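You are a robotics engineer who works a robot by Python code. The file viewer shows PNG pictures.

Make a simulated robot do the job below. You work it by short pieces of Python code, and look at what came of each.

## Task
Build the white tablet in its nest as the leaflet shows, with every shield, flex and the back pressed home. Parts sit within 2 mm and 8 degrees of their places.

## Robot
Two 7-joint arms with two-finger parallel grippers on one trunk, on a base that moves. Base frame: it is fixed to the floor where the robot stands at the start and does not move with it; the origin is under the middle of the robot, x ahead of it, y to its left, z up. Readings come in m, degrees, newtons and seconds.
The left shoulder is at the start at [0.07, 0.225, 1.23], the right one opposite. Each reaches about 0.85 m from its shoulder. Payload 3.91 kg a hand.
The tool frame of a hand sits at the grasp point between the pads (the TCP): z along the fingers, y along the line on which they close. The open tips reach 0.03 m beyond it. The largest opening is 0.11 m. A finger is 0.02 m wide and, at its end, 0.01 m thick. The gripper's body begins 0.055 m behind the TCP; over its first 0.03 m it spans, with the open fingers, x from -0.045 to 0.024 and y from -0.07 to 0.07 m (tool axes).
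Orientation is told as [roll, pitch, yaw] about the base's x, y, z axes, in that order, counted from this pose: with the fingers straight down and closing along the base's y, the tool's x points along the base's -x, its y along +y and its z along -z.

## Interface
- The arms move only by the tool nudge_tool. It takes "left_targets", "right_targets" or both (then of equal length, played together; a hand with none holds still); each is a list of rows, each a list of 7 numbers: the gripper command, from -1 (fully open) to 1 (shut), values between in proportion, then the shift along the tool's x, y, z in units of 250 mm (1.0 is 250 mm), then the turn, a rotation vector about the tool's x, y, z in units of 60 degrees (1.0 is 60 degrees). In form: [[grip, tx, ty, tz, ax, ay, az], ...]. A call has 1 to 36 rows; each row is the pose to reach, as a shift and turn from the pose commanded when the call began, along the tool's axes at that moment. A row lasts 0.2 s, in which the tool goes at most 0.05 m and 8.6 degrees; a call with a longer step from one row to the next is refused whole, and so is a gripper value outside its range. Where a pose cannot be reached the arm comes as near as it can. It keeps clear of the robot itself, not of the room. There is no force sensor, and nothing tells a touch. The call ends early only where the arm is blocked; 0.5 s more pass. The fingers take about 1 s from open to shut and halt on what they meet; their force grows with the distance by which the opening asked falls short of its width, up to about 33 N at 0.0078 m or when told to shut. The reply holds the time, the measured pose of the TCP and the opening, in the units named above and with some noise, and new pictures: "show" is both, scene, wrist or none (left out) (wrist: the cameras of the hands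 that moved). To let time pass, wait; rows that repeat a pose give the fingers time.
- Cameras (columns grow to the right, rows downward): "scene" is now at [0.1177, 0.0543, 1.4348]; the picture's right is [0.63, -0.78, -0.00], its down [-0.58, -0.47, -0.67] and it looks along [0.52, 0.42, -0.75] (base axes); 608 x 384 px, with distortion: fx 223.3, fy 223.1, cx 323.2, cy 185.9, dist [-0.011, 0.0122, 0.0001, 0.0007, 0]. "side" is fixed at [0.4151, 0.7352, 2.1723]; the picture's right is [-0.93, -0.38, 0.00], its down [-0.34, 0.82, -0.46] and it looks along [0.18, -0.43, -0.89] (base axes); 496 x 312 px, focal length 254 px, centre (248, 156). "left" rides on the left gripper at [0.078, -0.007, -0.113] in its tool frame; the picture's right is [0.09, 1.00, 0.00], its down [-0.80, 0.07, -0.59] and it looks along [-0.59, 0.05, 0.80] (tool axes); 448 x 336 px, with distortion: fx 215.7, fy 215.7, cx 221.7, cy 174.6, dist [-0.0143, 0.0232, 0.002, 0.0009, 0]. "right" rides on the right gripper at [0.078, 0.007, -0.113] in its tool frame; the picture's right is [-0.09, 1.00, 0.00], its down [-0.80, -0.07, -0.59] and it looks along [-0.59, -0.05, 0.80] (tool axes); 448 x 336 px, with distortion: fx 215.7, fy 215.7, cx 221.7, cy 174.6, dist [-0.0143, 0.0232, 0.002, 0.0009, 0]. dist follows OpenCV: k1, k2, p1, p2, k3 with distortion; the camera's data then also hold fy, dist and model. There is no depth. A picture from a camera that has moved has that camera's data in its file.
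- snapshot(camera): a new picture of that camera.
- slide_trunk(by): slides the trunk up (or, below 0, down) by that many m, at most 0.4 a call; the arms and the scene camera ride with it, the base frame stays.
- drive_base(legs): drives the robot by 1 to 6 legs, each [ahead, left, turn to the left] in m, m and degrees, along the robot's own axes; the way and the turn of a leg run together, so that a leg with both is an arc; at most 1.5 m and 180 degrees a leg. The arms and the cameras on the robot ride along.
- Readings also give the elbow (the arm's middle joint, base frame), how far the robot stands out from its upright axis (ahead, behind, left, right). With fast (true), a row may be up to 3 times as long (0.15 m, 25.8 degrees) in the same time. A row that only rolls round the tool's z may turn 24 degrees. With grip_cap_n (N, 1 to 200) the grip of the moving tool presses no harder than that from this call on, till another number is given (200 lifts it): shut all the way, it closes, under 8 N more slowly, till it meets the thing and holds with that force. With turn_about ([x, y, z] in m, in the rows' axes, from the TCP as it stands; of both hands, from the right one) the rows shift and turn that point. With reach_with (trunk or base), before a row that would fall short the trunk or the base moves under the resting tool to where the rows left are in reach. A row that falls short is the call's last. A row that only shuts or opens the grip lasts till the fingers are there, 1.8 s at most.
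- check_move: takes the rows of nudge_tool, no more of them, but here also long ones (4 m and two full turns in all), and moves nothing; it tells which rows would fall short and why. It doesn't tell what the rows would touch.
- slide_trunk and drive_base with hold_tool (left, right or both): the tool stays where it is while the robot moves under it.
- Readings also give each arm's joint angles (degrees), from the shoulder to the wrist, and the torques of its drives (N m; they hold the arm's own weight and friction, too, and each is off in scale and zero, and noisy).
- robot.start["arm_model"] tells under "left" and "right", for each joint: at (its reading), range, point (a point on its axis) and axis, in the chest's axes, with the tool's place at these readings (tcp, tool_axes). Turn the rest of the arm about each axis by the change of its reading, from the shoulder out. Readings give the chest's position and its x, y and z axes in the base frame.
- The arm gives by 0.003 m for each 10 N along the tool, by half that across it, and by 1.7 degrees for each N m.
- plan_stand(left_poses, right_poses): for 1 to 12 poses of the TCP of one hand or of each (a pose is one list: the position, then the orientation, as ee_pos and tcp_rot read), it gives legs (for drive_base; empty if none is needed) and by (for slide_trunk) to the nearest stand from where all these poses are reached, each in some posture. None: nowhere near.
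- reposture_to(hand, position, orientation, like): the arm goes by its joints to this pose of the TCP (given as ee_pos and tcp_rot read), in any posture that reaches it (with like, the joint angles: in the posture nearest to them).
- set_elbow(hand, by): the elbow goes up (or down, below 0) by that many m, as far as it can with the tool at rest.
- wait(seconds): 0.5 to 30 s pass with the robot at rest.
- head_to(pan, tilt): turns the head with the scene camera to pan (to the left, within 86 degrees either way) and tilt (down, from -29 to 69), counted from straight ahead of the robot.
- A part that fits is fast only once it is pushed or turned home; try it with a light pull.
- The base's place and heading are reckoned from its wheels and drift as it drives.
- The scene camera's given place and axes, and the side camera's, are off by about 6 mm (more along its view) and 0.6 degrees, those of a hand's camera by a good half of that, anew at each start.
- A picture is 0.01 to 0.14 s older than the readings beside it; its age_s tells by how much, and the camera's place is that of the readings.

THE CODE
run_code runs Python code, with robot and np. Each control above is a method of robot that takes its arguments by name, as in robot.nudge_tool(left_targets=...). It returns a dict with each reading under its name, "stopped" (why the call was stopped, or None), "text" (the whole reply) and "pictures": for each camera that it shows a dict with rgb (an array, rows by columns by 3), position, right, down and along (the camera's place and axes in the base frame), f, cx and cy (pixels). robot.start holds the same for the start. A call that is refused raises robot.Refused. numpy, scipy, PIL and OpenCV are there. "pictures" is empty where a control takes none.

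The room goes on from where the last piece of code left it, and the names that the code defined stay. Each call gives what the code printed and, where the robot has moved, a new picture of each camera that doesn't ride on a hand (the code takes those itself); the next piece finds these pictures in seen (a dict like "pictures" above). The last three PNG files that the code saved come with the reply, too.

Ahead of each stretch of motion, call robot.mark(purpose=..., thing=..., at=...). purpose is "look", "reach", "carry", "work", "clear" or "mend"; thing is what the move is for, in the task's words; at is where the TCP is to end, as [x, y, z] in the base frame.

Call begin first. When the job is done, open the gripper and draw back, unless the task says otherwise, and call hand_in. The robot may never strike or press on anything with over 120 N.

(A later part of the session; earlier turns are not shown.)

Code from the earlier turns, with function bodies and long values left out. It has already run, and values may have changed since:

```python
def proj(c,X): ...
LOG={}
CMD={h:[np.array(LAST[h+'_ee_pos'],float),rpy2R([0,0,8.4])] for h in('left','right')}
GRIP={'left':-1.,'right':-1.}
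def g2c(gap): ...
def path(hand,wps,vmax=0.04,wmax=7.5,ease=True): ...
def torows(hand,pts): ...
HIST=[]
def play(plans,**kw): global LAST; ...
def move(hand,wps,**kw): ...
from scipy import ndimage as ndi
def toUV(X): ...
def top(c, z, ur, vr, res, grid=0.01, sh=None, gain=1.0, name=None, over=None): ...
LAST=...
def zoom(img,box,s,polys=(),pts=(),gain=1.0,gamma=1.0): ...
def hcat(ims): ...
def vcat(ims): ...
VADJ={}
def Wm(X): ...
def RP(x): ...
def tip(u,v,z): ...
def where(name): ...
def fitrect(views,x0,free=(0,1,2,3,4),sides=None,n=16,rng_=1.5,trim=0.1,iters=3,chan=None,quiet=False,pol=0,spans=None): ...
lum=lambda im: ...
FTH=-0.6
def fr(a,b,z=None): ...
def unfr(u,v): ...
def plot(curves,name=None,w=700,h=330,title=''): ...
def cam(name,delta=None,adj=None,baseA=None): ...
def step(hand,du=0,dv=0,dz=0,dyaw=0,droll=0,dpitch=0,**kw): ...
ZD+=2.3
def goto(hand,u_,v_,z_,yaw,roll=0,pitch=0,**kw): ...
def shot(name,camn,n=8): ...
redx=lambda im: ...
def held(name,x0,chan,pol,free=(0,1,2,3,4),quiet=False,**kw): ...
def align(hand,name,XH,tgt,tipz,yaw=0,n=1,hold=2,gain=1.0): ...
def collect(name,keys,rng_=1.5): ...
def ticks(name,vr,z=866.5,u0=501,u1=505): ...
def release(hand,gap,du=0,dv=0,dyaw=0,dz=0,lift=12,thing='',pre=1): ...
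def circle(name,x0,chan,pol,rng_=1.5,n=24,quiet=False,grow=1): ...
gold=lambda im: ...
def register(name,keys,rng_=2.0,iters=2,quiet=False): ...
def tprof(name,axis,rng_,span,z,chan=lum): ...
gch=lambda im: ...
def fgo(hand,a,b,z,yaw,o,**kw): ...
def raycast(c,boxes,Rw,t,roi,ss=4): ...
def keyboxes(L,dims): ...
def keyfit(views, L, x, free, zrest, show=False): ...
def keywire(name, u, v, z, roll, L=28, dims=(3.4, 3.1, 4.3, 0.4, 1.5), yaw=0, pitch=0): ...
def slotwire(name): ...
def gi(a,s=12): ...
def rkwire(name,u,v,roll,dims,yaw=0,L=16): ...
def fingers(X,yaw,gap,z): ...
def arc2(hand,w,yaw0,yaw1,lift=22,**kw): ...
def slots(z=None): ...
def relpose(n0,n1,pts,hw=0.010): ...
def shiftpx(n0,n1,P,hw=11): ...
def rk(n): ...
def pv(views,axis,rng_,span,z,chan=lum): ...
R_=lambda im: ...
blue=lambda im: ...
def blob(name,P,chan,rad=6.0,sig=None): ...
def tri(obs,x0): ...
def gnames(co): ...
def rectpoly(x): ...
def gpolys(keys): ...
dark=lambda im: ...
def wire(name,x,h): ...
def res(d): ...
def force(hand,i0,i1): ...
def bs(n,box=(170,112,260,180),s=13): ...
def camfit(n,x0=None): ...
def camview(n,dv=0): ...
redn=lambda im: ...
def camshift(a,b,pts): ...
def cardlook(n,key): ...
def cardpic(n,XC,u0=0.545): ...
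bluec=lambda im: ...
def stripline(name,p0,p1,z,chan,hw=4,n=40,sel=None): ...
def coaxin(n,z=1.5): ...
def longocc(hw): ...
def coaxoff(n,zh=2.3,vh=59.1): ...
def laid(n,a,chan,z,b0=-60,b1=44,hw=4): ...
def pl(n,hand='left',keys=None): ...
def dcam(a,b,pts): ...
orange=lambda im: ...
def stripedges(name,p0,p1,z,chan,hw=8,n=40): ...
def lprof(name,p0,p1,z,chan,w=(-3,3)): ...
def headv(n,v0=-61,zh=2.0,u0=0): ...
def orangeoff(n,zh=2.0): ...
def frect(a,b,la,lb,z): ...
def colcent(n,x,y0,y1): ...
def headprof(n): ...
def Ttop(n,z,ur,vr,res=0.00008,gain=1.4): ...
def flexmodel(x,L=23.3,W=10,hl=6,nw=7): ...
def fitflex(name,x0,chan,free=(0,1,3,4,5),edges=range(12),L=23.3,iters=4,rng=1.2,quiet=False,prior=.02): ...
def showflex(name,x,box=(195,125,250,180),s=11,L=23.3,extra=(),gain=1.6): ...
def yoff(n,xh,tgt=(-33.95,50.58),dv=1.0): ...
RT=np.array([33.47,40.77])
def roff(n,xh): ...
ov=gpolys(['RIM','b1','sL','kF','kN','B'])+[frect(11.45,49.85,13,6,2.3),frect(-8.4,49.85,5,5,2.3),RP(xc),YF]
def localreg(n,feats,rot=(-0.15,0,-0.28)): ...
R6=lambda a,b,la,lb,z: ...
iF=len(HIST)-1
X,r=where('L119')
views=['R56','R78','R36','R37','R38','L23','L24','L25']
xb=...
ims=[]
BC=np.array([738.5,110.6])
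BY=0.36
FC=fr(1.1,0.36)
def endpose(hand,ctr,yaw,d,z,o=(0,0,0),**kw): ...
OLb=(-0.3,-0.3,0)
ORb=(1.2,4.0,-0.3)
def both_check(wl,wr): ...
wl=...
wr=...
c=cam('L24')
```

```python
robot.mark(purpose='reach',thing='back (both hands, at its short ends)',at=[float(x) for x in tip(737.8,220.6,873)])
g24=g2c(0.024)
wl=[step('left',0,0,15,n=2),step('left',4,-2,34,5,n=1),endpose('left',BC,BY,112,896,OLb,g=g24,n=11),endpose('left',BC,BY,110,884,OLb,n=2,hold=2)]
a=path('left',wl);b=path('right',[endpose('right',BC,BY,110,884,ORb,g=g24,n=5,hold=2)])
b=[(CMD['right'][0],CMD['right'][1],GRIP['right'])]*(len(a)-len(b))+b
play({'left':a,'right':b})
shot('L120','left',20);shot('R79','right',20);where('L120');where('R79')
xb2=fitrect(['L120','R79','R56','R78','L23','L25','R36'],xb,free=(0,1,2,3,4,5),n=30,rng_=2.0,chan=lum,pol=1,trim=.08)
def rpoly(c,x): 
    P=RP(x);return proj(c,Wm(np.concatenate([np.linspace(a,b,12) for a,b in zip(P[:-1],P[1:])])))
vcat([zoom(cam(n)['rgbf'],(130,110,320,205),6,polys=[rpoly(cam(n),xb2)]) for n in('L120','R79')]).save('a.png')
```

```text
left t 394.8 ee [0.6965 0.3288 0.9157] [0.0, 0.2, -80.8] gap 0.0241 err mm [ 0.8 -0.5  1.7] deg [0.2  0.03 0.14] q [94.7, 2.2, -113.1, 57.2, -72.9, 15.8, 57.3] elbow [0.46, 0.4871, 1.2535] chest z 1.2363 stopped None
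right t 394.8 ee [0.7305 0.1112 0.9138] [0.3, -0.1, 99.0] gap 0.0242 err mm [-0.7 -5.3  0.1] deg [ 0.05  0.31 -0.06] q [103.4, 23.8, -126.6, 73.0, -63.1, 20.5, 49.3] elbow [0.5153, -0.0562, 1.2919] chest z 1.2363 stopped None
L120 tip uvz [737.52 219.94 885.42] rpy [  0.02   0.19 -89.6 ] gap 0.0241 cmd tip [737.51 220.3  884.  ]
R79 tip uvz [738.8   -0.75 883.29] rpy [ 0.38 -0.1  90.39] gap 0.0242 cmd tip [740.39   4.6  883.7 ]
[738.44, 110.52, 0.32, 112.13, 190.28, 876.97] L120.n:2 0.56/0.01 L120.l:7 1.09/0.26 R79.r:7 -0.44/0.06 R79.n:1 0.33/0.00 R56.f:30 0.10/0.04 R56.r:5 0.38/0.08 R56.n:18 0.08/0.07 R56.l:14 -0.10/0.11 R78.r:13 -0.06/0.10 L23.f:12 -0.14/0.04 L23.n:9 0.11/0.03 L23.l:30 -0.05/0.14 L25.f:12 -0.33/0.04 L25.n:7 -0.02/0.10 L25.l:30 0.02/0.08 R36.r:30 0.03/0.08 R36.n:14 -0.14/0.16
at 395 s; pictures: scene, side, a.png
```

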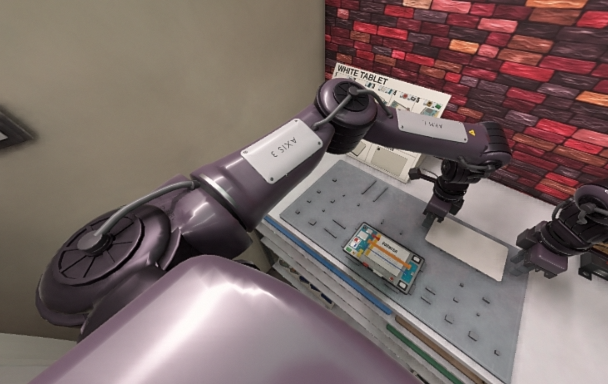

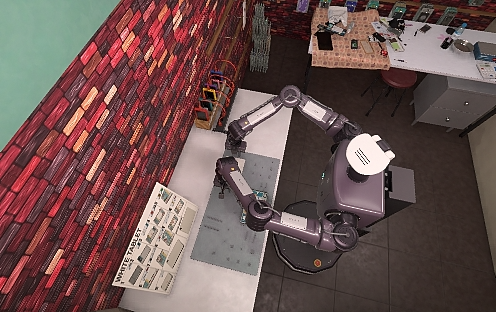

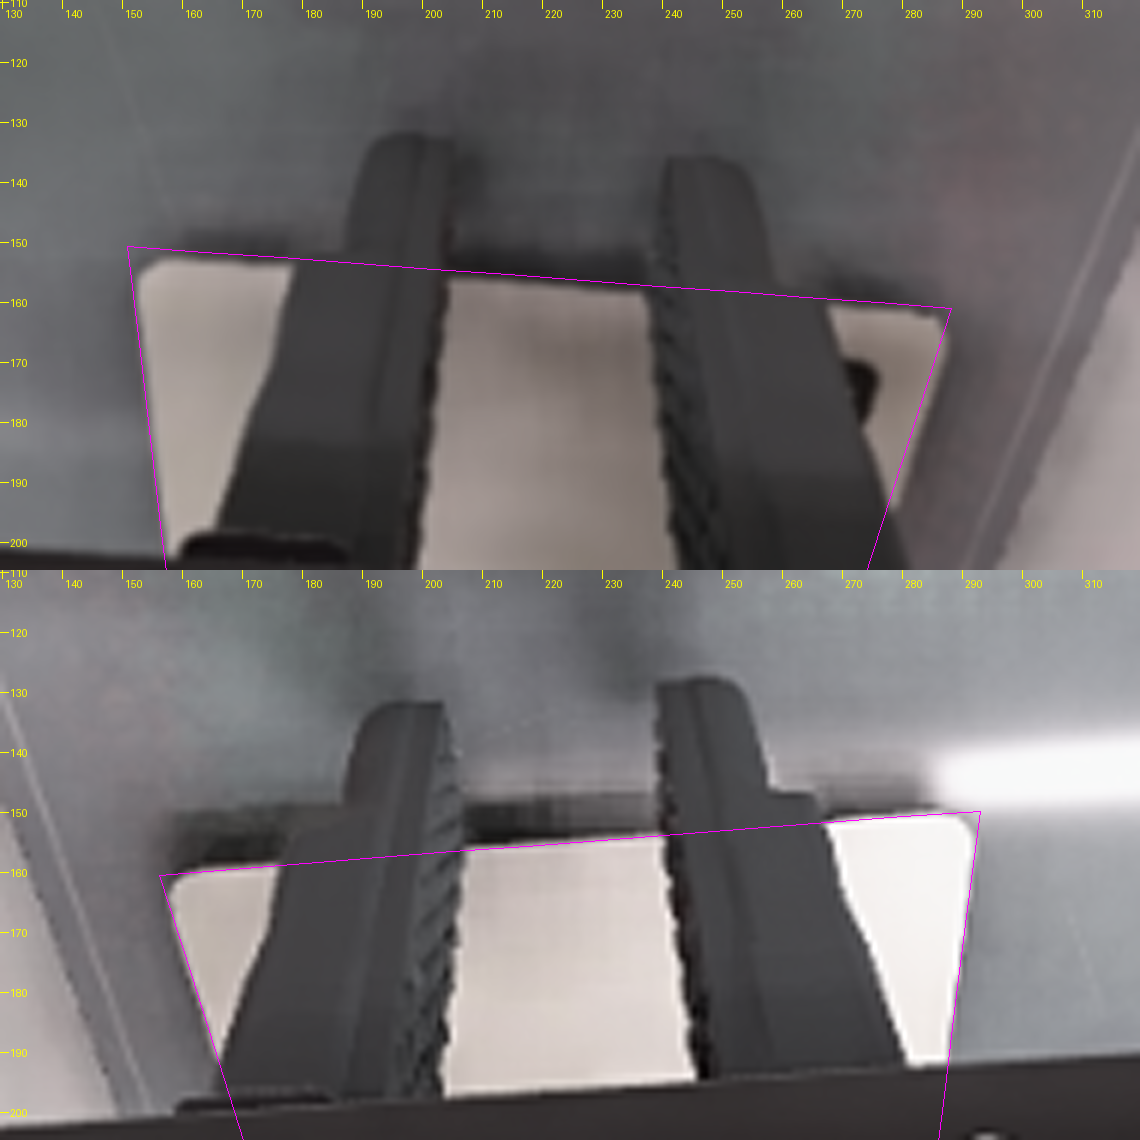

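```python
def two(wl,wr,**kw): return play({'left':path('left',wl),'right':path('right',wr)},**kw)
iB=len(HIST)-1
def F2(): return force('left',iB,-1),force('right',iB,-1)
two([step('left',0,0,-10.8,n=3),step('left',0,-6.6,-10.8,n=4,hold=2)],[step('right',0,0,-10.3,n=3),step('right',0,7.0,-10.3,n=4,hold=2)])
shot('L121','left',20);shot('R80','right',20);where('L121');where('R80');print(F2())
def endin(n,z=3.5):
    s=1 if n[0]=='L' else -1
    x=fitrect(['T:'+n],[0,-s*105.2,0,112.1,190.3,z],free=(0,1,2),n=40,rng_=2.5,chan=lum,pol=1,trim=.04,sides=['far','near','left' if s>0 else 'right']);print('   edge at',round(x[1]+s*95.15,2));return x
xl=endin('L121');xr_=endin('R80')
vcat([zoom(cam(n)['rgbf'],(130,110,320,205),6,polys=[rpoly(cam('T:'+n),x)]) for n,x in(('L121',xl),('R80',xr_))]).save('a.png')
```

```text
left t 397.9 ee [0.6964 0.3237 0.9033] [0.0, 0.4, -80.9] gap 0.0241 err mm [-0.3  0.9  0.1] deg [0.39 0.06 0.04] q [93.3, 0.8, -113.7, 55.3, -72.2, 15.5, 57.1] elbow [0.4605, 0.4816, 1.2481] chest z 1.2363 stopped None
right t 397.9 ee [0.7297 0.1177 0.9037] [0.2, 0.3, 99.0] gap 0.0264 err mm [-0.4 -5.8  0.3] deg [-0.33  0.15 -0.06] q [101.9, 22.7, -126.3, 72.1, -62.8, 19.5, 50.0] elbow [0.5171, -0.0533, 1.2857] chest z 1.2363 stopped None
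L121 tip uvz [737.66 215.63 872.81] rpy [ -0.01   0.46 -89.6 ] gap 0.0241 cmd tip [737.51 213.7  873.2 ]
R80 tip uvz [739.     5.27 873.36] rpy [ 0.31  0.42 90.31] gap 0.0264 cmd tip [740.39  11.6  873.4 ]
(array([-0.4, -3.1,  0.9]), array([ 0.2,  4.9, -1.1]))
[0.72, -105.75, -0.13, 112.1, 190.3, 3.5] T:L121.f:2 -1.07/0.02 T:L121.n:6 -0.07/0.04 T:L121.l:12 0.00/0.16
   edge at -10.6
[0.22, 105.13, 0.1, 112.1, 190.3, 3.5] T:R80.f:2 -0.13/0.05 T:R80.n:4 -0.06/0.04 T:R80.r:13 0.00/0.09
   edge at 9.98
at 399 s; pictures: scene, side, a.png
```

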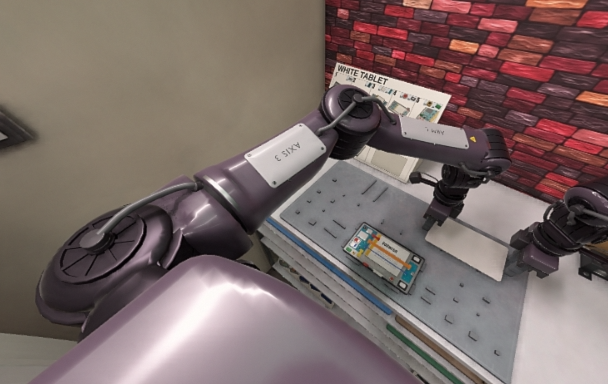

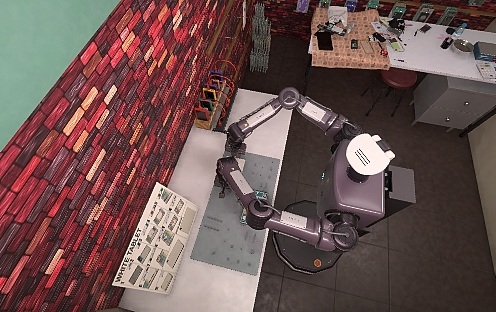

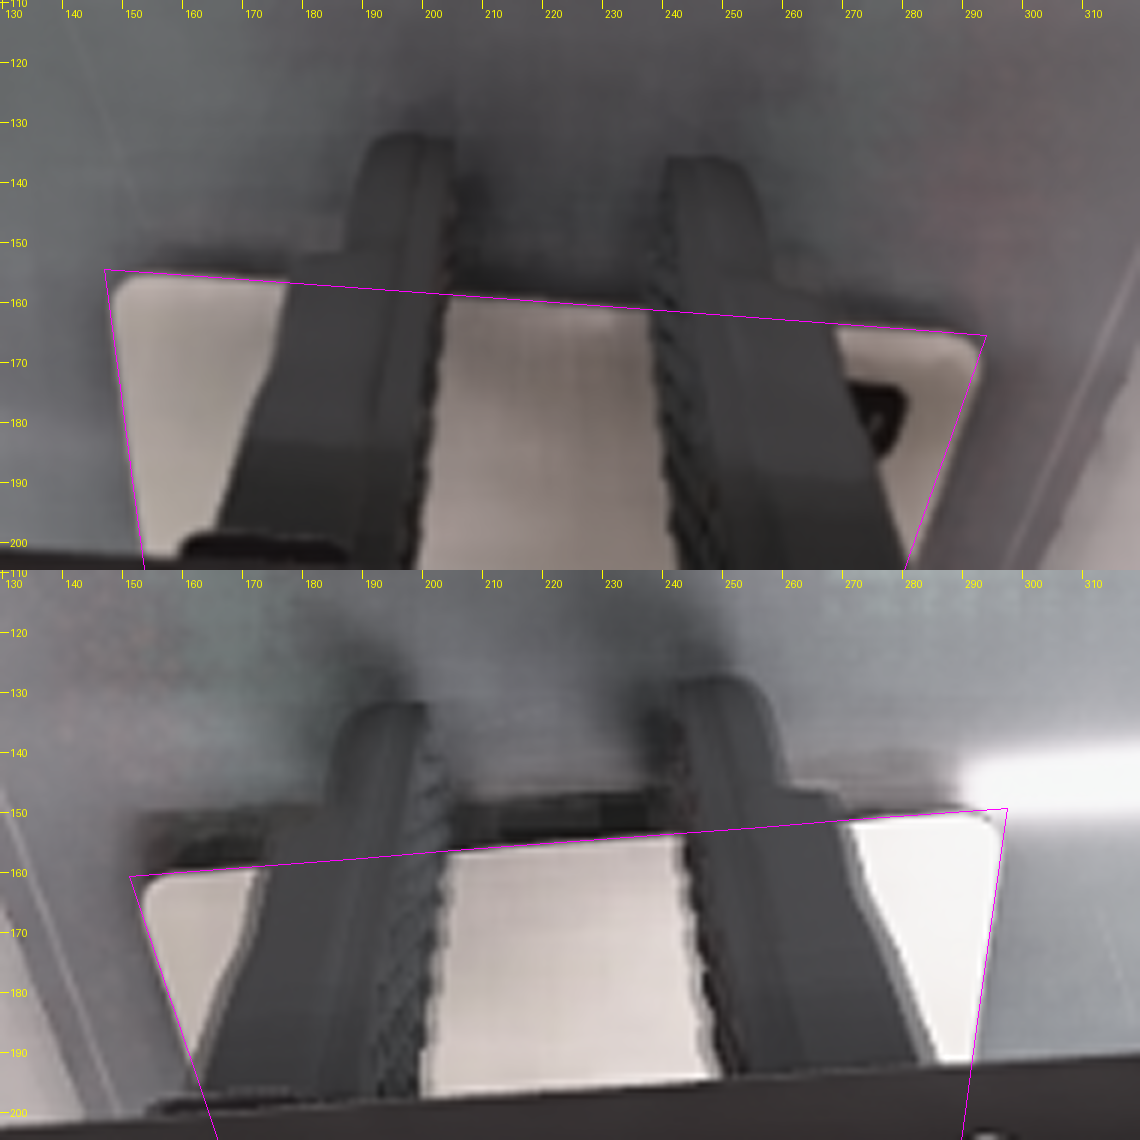

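```python
for i in range(3):
    r=robot.snapshot(camera='right');print({k:r[k] for k in r if 'gap' in k or k=='clock'}, r['text'][:200])
shot('R81','right',12);print(cam('R81')['gap']);endin('R81')
vcat([zoom(cam(n)['rgbf'],(130,110,320,205),6) for n in('R79','R81')]).save('a.png')
print(LAST['text'])
```

```text
{} taken
{} taken
{} taken
0.0264
[1.84, 105.24, 0.47, 112.1, 190.3, 3.5] T:R81.f:2 -0.08/0.06 T:R81.n:3 -0.07/0.15 T:R81.r:12 -0.03/0.05
   edge at 10.09
clock: 397.9
left_ee_pos: [0.6964, 0.3237, 0.9033]
left_tcp_rot: [0.0, 0.4, -80.9]
left_finger_gap: 0.0241
left_joint angles: [93.3, 0.8, -113.7, 55.3, -72.2, 15.5, 57.1]
left_joint torques: [19.48, -1.83, 8.11, -1.92, 0.76, 0.28, -0.07]
left_elbow: [0.4605, 0.4816, 1.2481]
right_ee_pos: [0.7297, 0.1177, 0.9037]
right_tcp_rot: [0.2, 0.3, 99.0]
right_finger_gap: 0.0264
right_joint angles: [101.9, 22.7, -126.3, 72.1, -62.8, 19.5, 50.0]
right_joint torques: [16.99, -3.04, 6.14, -1.75, 0.8, 0.37, 0.07]
right_elbow: [0.5171, -0.0533, 1.2857]
left joints allow a turn about the tool's z of: [250.0, -120.0]
right joints allow a turn about the tool's z of: [130.0, -230.0]
trunk travel left (down, up): [-0.73, 0.21]
robot x, y, heading: [0.1272, 0.2211, 8.4]
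stands out: [0.64, 0.265, 0.289, 0.408]
chest position: [0.1324, 0.2192, 1.2363]
chest axes: [[0.9895, 0.1448, -0.0053], [-0.1448, 0.9895, 0.0008], [0.0054, 0.0, 1.0]]
head pan, tilt: [38.8, 48.1]
at 400 s; pictures: a.png
```

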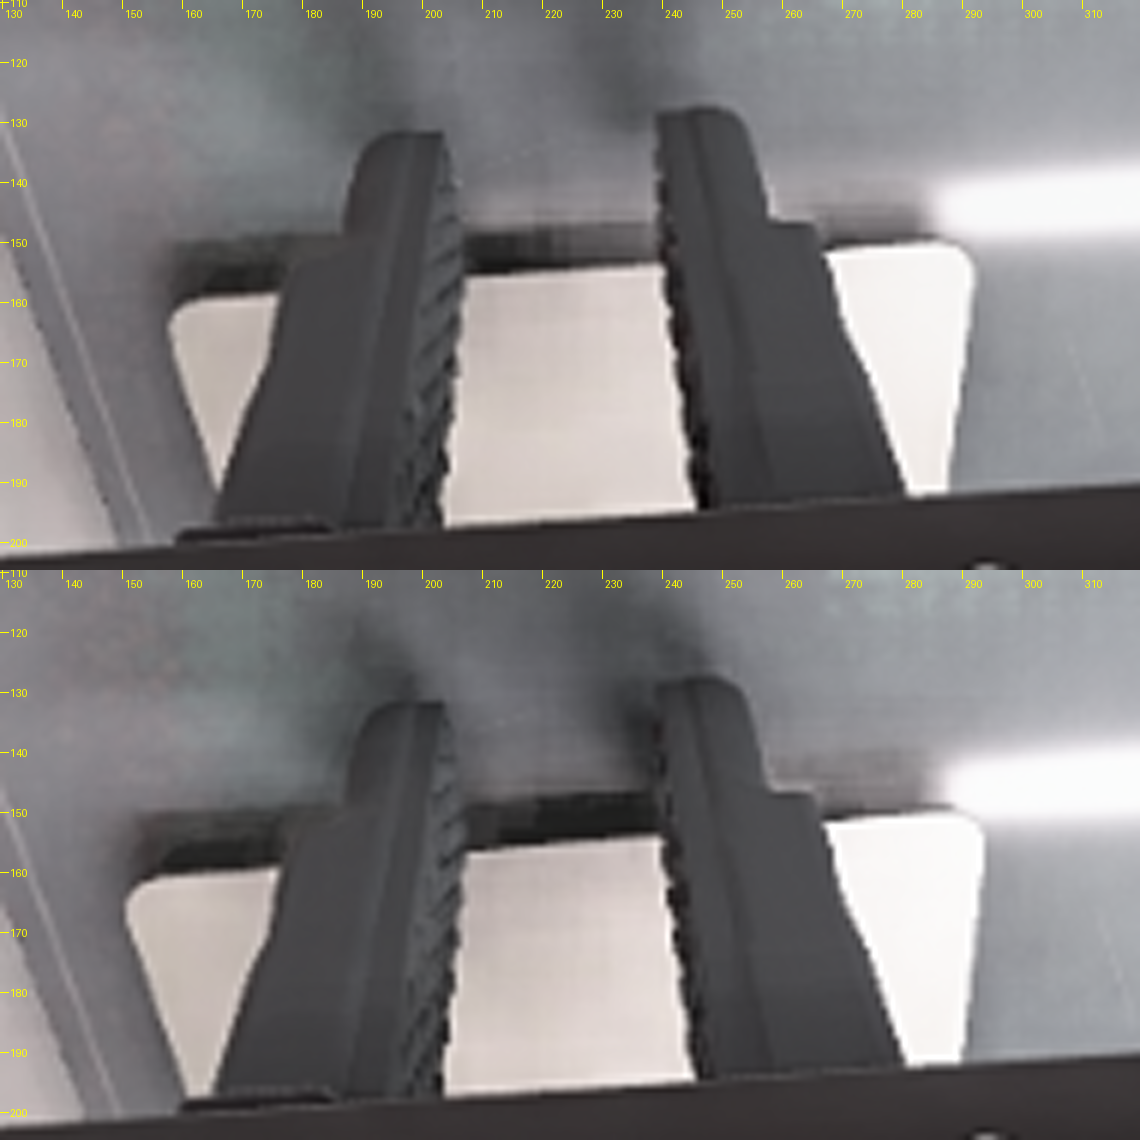

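```python
robot.mark(purpose='carry',thing='back (both hands)',at=[float(x) for x in tip(*(FC+[1,105]),877.5)])
two([step('left',0,-2.0,0,n=2),step('left',0,-2.0,7,n=3,hold=2)],[step('right',0,2.0,0,n=2),step('right',0,2.0,7,n=3,hold=2)],grip_cap_n=200)
shot('L122','left',12);shot('R82','right',12);where('L122');where('R82');print(F2())
xl=endin('L122');xr_=endin('R82')
vcat([zoom(cam(n)['rgbf'],(130,110,320,205),6,polys=[rpoly(cam('T:'+n),x)]) for n,x in(('L122',xl),('R82',xr_))]).save('a.png')
```

```text
left t 401.7 ee [0.6976 0.3244 0.9104] [0.1, 0.8, -80.7] gap 0.0241 err mm [0.6 3.6 0.2] deg [0.81 0.03 0.24] q [94.0, 0.6, -113.4, 55.2, -73.2, 15.8, 57.1] elbow [0.4599, 0.4795, 1.2524] chest z 1.2363 stopped None
right t 401.7 ee [0.7297 0.1179 0.9102] [0.1, 0.6, 98.9] gap 0.0241 err mm [-0.1 -7.5 -0.2] deg [-0.61  0.01 -0.16] q [102.6, 22.8, -126.0, 72.7, -63.7, 19.4, 50.3] elbow [0.5198, -0.0516, 1.2878] chest z 1.2363 stopped None
L122 tip uvz [738.57 215.82 880.92] rpy [  0.15   0.8  -89.47] gap 0.0241 cmd tip [737.51 211.7  880.2 ]
R82 tip uvz [738.21   4.96 880.13] rpy [ 0.25  0.69 90.2 ] gap 0.0241 cmd tip [740.39  13.6  880.4 ]
(array([-0.4, -6.2,  1.3]), array([ 1.7,  9.1, -2.2]))
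[0.83, -105.62, -0.08, 112.1, 190.3, 3.5] T:L122.f:2 -1.05/0.03 T:L122.n:6 -0.08/0.03 T:L122.l:12 0.02/0.17
   edge at -10.47
[2.48, 105.08, 0.07, 112.1, 190.3, 3.5] T:R82.f:3 -0.20/0.01 T:R82.n:4 -0.17/0.13 T:R82.r:13 0.02/0.20
   edge at 9.93
at 402 s; pictures: scene, side, a.png
```

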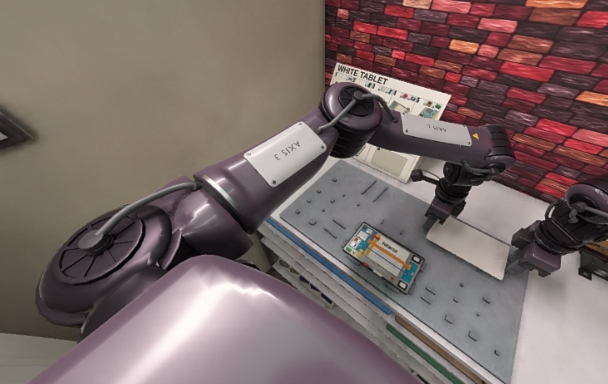

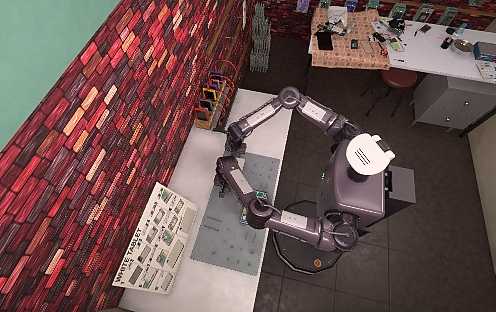

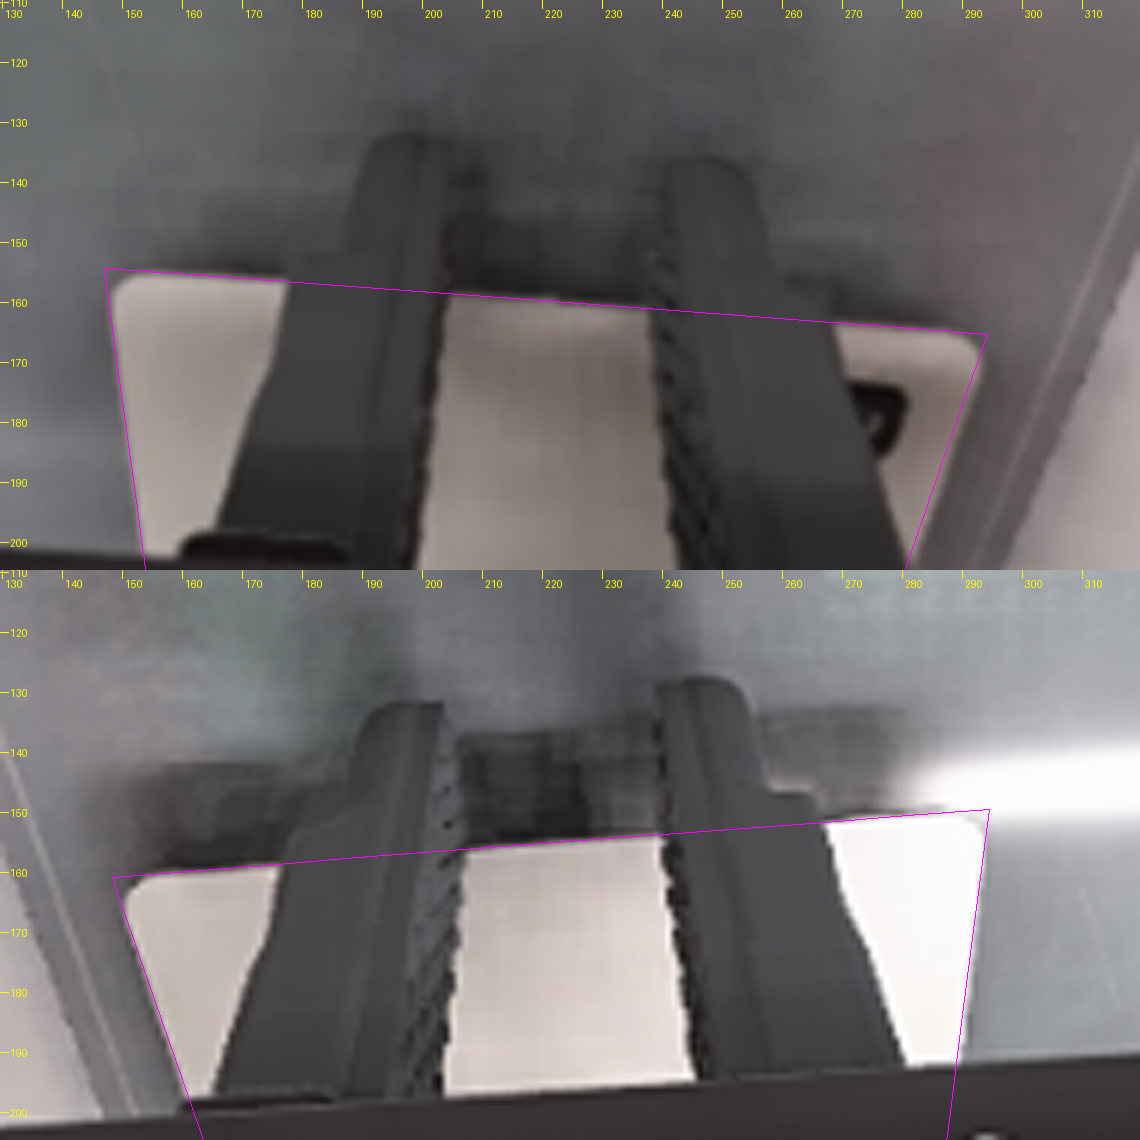

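```python
def cmdtip(h): return toUV(CMD[h][0]+CMD[h][1]@[0,0,.03])*1e3
def rigid(ctr,poses):
    """poses: list of (du,dv,dz,dyaw,squeeze) for the thing held by both hands, from the present command"""
    out={}
    for h,s in(('left',-1),('right',1)):
        t=cmdtip(h);ws=[]
        for du,dv,dz,dy,sq in poses:
            r=t[:2]-ctr+[0,s*sq];a=np.radians(dy);r2=np.array([[np.cos(a),-np.sin(a)],[np.sin(a),np.cos(a)]])@r;d=ctr+r2+[du,dv]-t[:2]
            ws.append(step(h,d[0],d[1],dz,dy))
        out[h]=path(h,ws)
    return out
ctr=np.array([740.0,110.4]);D=FC-ctr+[0,-0.6];N=13
sm=lambda t:t*t*(3-2*t)
poses=[(0,0,4,0,1.0),(0,0,10,0,2.0)]+[(D[0]*sm(t),D[1]*sm(t),14 if t<.9 else 11 if t<.99 else 7,-0.88*sm(t),2.0) for t in np.arange(1,N+1)/N]+[(D[0],D[1],2.5,-0.88,2.0)]*3
P=rigid(ctr,poses);print(len(P['left']),len(P['right']))
play(P)
shot('L123','left',16);shot('R83','right',16);where('L123');where('R83');print(F2())
xl=endin('L123');xr_=endin('R83')
vcat([zoom(cam(n)['rgbf'],(130,110,320,205),6,polys=[rpoly(cam('T:'+n),x),rpoly(cam(n),R6(1.1,0.36,107.5,185.42,4.3))],gamma=.8) for n,x in(('L123',xl),('R83',xr_))]).save('a.png')
```

```text
18 18
left t 405.4 ee [0.5082 0.464  0.911 ] [0.2, 0.9, -81.5] gap 0.0241 err mm [-0.6  6.7 -1.7] deg [ 0.92 -0.07  0.32] q [103.5, 44.7, -117.6, 115.9, -70.5, 0.2, 69.2] elbow [0.3515, 0.6776, 1.2751] chest z 1.2345 stopped None
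right t 405.4 ee [0.5373 0.2577 0.9119] [0.3, 1.5, 98.1] gap 0.0241 err mm [-0.8 -7.7 -1. ] deg [-1.53  0.08 -0.08] q [101.4, 13.7, -113.4, 103.1, -68.9, 6.3, 88.4] elbow [0.5265, -0.0051, 1.2841] chest z 1.2345 stopped None
L123 tip uvz [572.35 382.18 881.77] rpy [  0.21   0.9  -90.28] gap 0.0241 cmd tip [572.14 375.07 882.7 ]
R83 tip uvz [569.19 171.84 881.81] rpy [ 0.45  1.47 89.4 ] gap 0.0241 cmd tip [572.04 180.96 882.9 ]
(array([ -3.2, -18.9,  -9.2]), array([-2.9, 13.9, -4. ]))
Traceback (most recent call last):
  File "code272", line 8, in endin
    x=fitrect(['T:'+n],[0,-s*105.2,0,112.1,190.3,z],free=(0,1,2),n=40,rng_=2.5,chan=lum,pol=1,trim=.04,sides=['far','near','left' if s>0 else 'right']);print('   edge at',round(x[1]+s*95.15,2));return x
  File "code25", line 4, in fitrect
    x=np.array(x0,float);free=list(free);cams={v:cam(v) for v in views};masks={v:handmask(cams[v]['cam'],cams[v]['gap'],2) for v in views}
                                                                                 ~~~~~~~~^^^^^^^^^^^^^^^^^^^^^^^^^^^^^^^^^
  File "code21", line 27, in handmask
    cv2.fillConvexPoly(m,cv2.convexHull(np.round(proj(tc,pts)*16).astype(np.int32)),1,shift=4)
                                                 ~~~~^^^^^^^^
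  File "code2", line 20, in proj
    return cv2.projectPoints(Y,np.zeros(3),np.zeros(3),K(c),D(c))[0].reshape(-1,2)
                                                            ~^^^
TypeError: 'numpy.ndarray' object is not callable
at 405 s; pictures: scene, side
```

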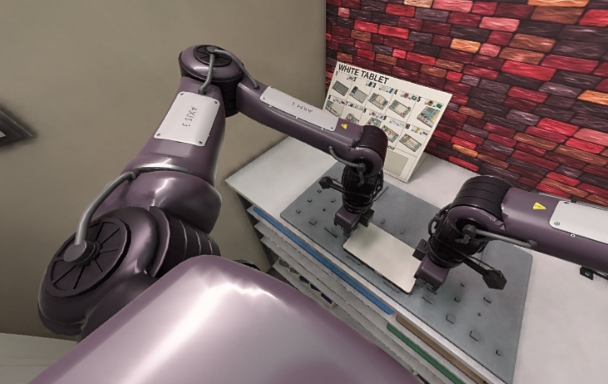

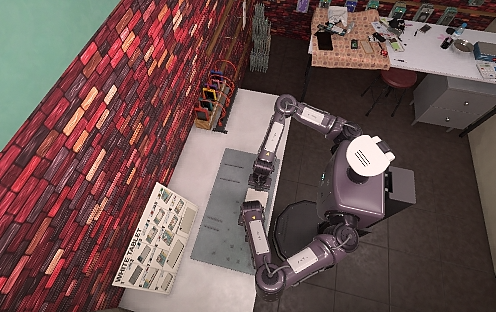

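```python
import linecache,re
Dv=D
src=''.join(linecache.getlines('code2'))
print([l for l in src.splitlines() if re.match(r'\s*(def D\b|D\s*=|def K\b|K\s*=)',l)])
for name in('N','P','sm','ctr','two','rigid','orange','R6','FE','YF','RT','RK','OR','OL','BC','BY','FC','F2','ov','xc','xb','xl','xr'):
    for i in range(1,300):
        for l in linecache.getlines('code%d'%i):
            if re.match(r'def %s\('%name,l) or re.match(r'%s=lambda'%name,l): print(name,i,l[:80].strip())
```

```text
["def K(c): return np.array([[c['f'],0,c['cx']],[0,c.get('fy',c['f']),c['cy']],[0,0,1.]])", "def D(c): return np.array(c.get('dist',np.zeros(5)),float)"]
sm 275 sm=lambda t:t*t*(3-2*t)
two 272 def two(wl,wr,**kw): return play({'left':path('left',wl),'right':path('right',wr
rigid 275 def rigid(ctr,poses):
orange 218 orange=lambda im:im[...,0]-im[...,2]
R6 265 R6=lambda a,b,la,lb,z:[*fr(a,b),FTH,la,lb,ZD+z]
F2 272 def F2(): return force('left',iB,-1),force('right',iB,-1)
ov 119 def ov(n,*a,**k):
at 405 s; pictures: none, as the robot has not moved
```

```python
def D(c): return np.array(c.get('dist',np.zeros(5)),float)
xl=endin('L123');xr_=endin('R83')
vcat([zoom(cam(n)['rgbf'],(130,125,320,205),6.5,polys=[rpoly(cam('T:'+n),x),rpoly(cam(n),R6(1.1,0.36,112.1,190.0,4.3))],gamma=.7) for n,x in(('L123',xl),('R83',xr_))]).save('a.png')
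vcat([zoom(cam(n)['rgbf'],(130,125,320,205),6.5,gamma=.7,gain=1.3) for n,x in(('L123',xl),('R83',xr_))]).save('b.png')
```

```text
[0.57, -104.96, -0.28, 112.1, 190.3, 3.5] T:L123.f:3 -1.12/0.04 T:L123.n:6 -0.09/0.04 T:L123.l:12 0.01/0.45
   edge at -9.81
[1.65, 105.08, 0.59, 112.1, 190.3, 3.5] T:R83.f:3 -0.42/0.01 T:R83.n:4 -0.12/0.07 T:R83.r:13 -0.03/0.13
   edge at 9.93
at 405 s; pictures: a.png, b.png
```

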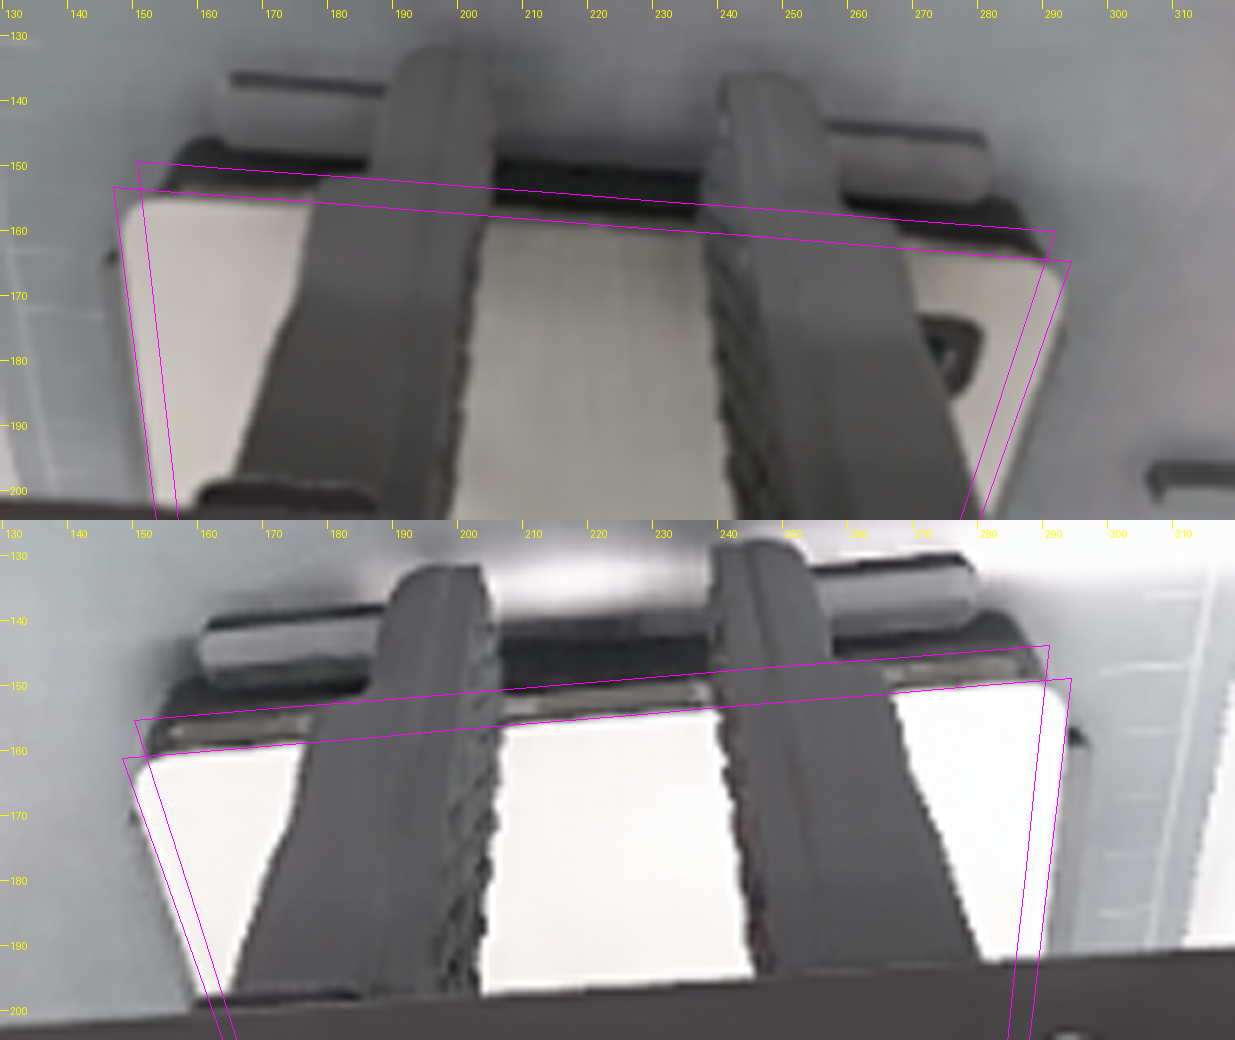

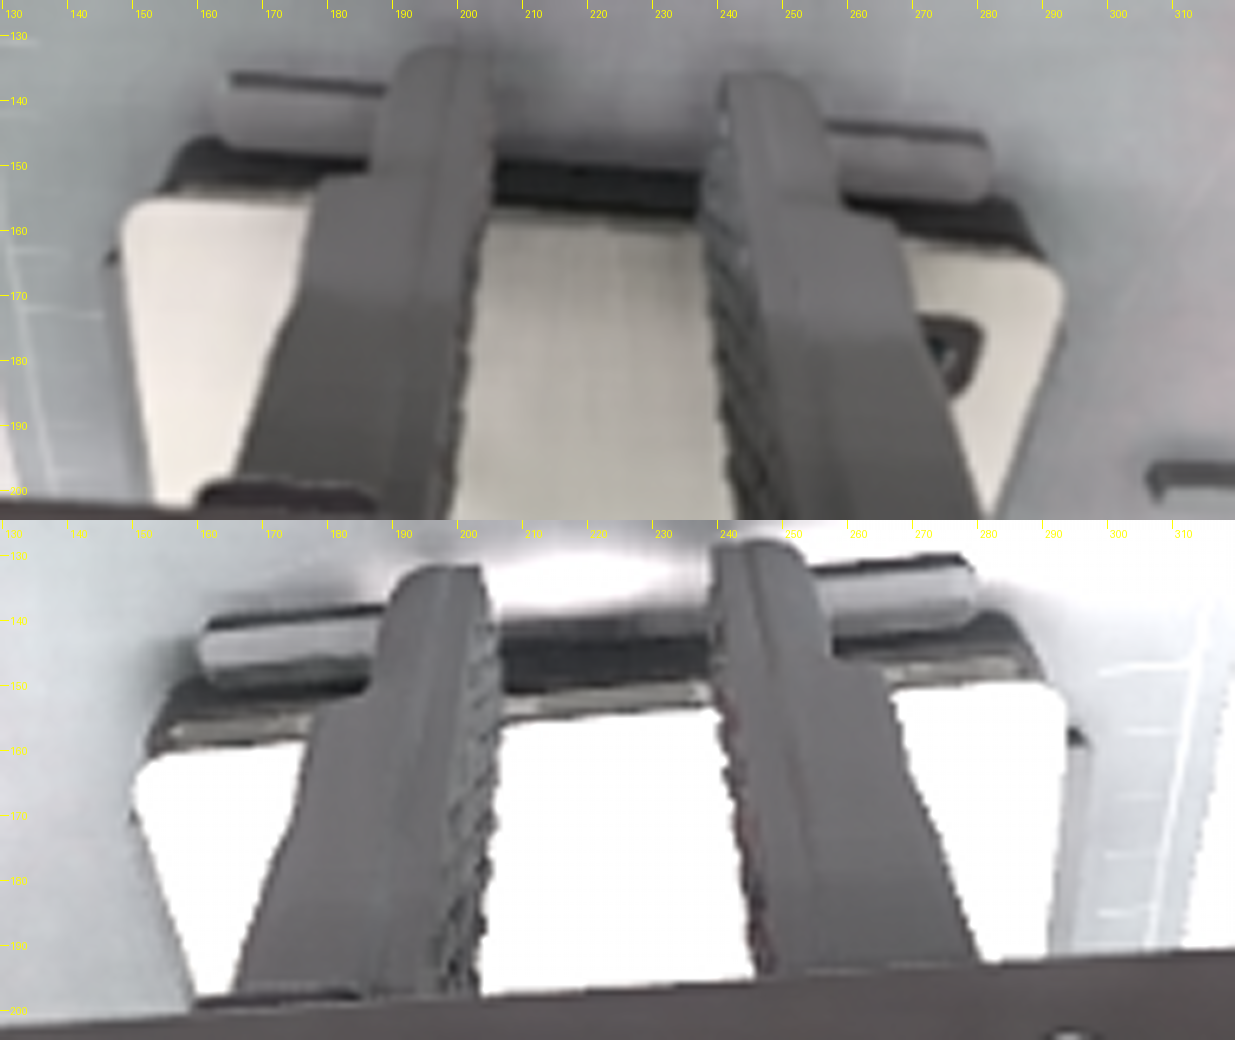

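```python
def endviews(nl,nr,z=ZD+4.3,res=0.00011):
    a=top(cam(nl),z/1e3,(0.505,0.642),(0.355,0.392),res,grid=0.005,gain=1.6,over=[RP(R6(1.1,0.36,112.1,190.0,4.3)),RP(R6(1.1,0.36,107.5,185.42,4.3))])
    b=top(cam(nr),z/1e3,(0.505,0.642),(0.160,0.197),res,grid=0.005,gain=1.0,over=[RP(R6(1.1,0.36,112.1,190.0,4.3)),RP(R6(1.1,0.36,107.5,185.42,4.3))])
    return hcat([a,b])
endviews('L123','R83').save('a.png')
# nest blocks from earlier registered pictures
for n in ('R63','R74','R73'):
    for a0 in(40,-38):
        x=fitrect([n],R6(a0,-100.3,27,8,-2.8),free=(0,1,3,4),n=10,rng_=2.5,trim=.25,quiet=True);print(n,unfr(*x[:2]).round(2),x[3:5].round(2))
print([ (n,(toUV(cam(n)['position'])*1e3).round().tolist()) for n in LOG if LOG[n].get('cam')=='left' and n in VADJ and toUV(cam(n)['position'])[1]>0.39 and toUV(cam(n)['position'])[0]<.62])
```

```text
R63 [ 38.95 -98.93] [29.47  7.96]
R63 [-39.05 -98.86] [26.24  7.96]
R74 [ 38.07 -98.98] [28.    8.07]
R74 [-36.27 -98.89] [28.77  7.96]
R73 [ 39.68 -99.63] [27.26  7.83]
R73 [-36.08 -99.61] [28.71  8.  ]
[('B_left', [424.0, 572.0, 1297.0]), ('leaf5', [618.0, 539.0, 1139.0]), ('L1', [564.0, 487.0, 1103.0]), ('L2', [564.0, 499.0, 1029.0]), ('L3', [562.0, 500.0, 1014.0]), ('L4', [561.0, 500.0, 1013.0]), ('L5', [575.0, 421.0, 1022.0]), ('L6', [572.0, 420.0, 1017.0]), ('L7', [571.0, 420.0, 1018.0]), ('L8', [572.0, 421.0, 1018.0]), ('L9', [572.0, 423.0, 1017.0]), ('L31', [584.0, 428.0, 1018.0]), ('L32', [583.0, 429.0, 1015.0]), ('L33', [584.0, 428.0, 1014.0]), ('L42', [591.0, 437.0, 1021.0]), ('L43', [591.0, 436.0, 1017.0]), ('L44', [592.0, 435.0, 1017.0]), ('L45', [588.0, 426.0, 1018.0]), ('L46', [587.0, 427.0, 1015.0]), ('L47', [585.0, 427.0, 1015.0]), ('L48', [585.0, 427.0, 1015.0]), ('L49', [589.0, 427.0, 1015.0]), ('L50', [610.0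, 415.0, 1016.0]), ('L51', [609.0, 416.0, 1014.0]), ('L52', [607.0, 416.0, 1015.0]), ('L53', [607.0, 419.0, 1017.0]), ('L54', [609.0, 428.0, 1018.0]), ('L55', [610.0, 427.0, 1018.0]), ('L57', [608.0, 417.0, 1016.0]), ('L58', [608.0, 420.0, 1017.0]), ('L59', [608.0, 422.0, 1015.0]), ('L60', [607.0, 424.0, 1015.0]), ('L61', [607.0, 424.0, 1015.0]), ('L62', [610.0, 430.0, 1019.0]), ('L63', [611.0, 427.0, 1018.0]), ('L64', [612.0, 425.0, 1018.0]), ('L65', [612.0, 425.0, 1018.0]), ('L66', [613.0, 426.0, 1027.0]), ('L70', [557.0, 435.0, 1017.0]), ('L71', [557.0, 435.0, 1014.0]), ('L72', [557.0, 432.0, 1016.0]), ('L76', [543.0, 432.0, 1020.0]), ('L77', [543.0, 431.0, 1016.0]), ('L78', [544.0, 431.0, 1015.0]), ('L79', [547.0, 431.0, 1025.0]), ('L86', [559.0, 405.0, 1019.0]), ('L87', [560.0, 405.0, 1017.0]), ('L88', [560.0, 404.0, 1017.0])]
at 405 s; pictures: a.png
```

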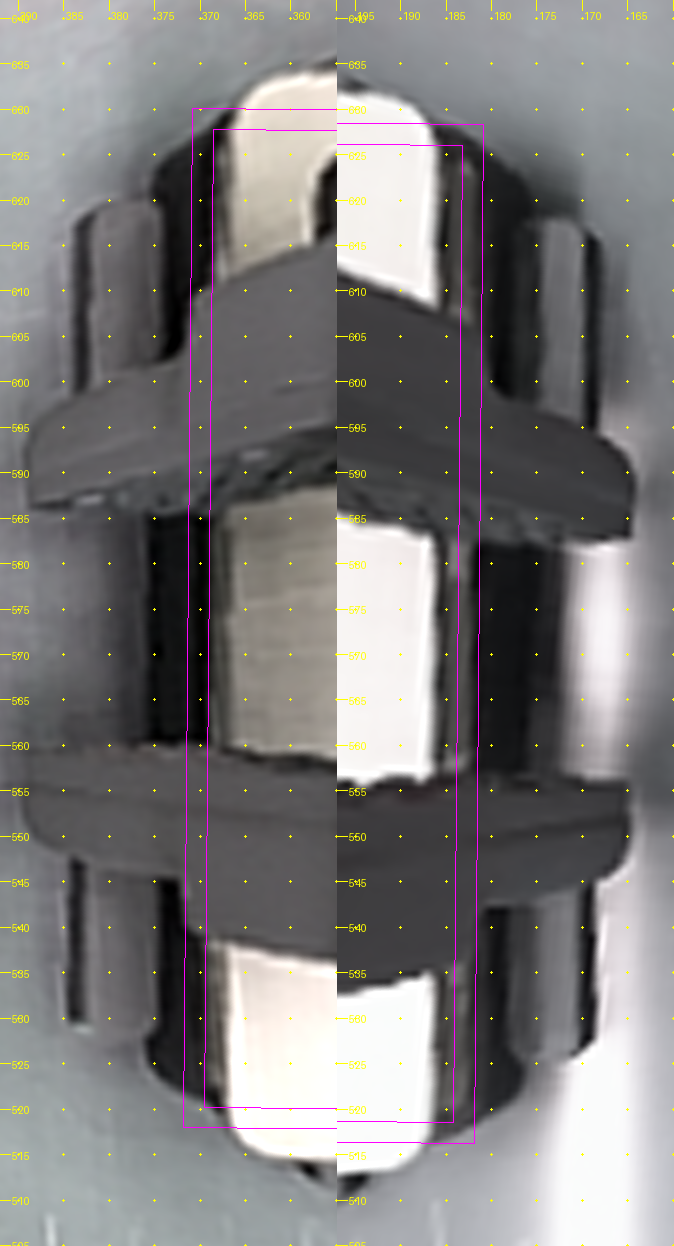

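```python
iC=len(HIST)-1
play(rigid(FC,[(0.2,-0.4,-1.8,0,-1.3),(0.35,-0.8,-3.7,0,-2.6)]+[(0.35,-0.8,-3.7,0,-2.6)]*2))
shot('L124','left',16);shot('R84','right',16);where('L124');where('R84');print(force('left',iC,-1),force('right',iC,-1))
endviews('L124','R84').save('a.png')
def vprof(n,v0,v1,u0,u1,z=ZD+4.3):
    c=cam(n);g=lum(c['rgbf']);xs=np.arange(v0,v1,.1);us=np.linspace(u0,u1,15)
    pts=np.array([[[u+0.00925*(x-276),x-0.00925*(u-573),z] for u in us] for x in xs]);q=proj(c,Wm(pts.reshape(-1,3)/1e3))
    return xs,np.sqrt(np.clip(ndi.map_coordinates(g,[q[:,1],q[:,0]],order=3).reshape(len(xs),-1).mean(1),0,None)),n
vcat([plot([vprof(n,360,382,563,582) for n in('L123','L124')],w=900,h=300),plot([vprof(n,170,192,561,579) for n in('R83','R84')],w=900,h=300)]).save('b.png')
vcat([zoom(cam(n)['rgbf'],(130,125,320,205),6.5,gamma=.7,gain=1.3) for n in('L124','R84')]).save('c.png')
```

```text
left t 406.2 ee [0.5075 0.4643 0.908 ] [0.2, 0.5, -81.6] gap 0.0241 err mm [-1.4  5.2 -1. ] deg [ 0.52 -0.13  0.22] q [103.0, 44.8, -117.7, 115.6, -69.8, -0.1, 68.7] elbow [0.3535, 0.6788, 1.2762] chest z 1.2345 stopped None
right t 406.2 ee [0.538  0.2563 0.9091] [0.3, 0.9, 98.1] gap 0.0241 err mm [-0.9 -5.8 -0.1] deg [-0.93  0.17 -0.08] q [101.0, 14.2, -113.6, 103.2, -68.2, 5.7, 88.0] elbow [0.5224, -0.0072, 1.2801] chest z 1.2345 stopped None
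L124 tip uvz [572.59 382.17 878.38] rpy [  0.21   0.5  -90.27] gap 0.0241 cmd tip [572.49 376.87 879.  ]
R84 tip uvz [570.33 171.28 878.68] rpy [ 0.35  0.9  89.38] gap 0.0241 cmd tip [572.39 177.56 879.2 ]
[-0.5  7.   1.3] [-0.7 -6.1  0.5]
at 406 s; pictures: scene, side, a.png, b.png, c.png
```

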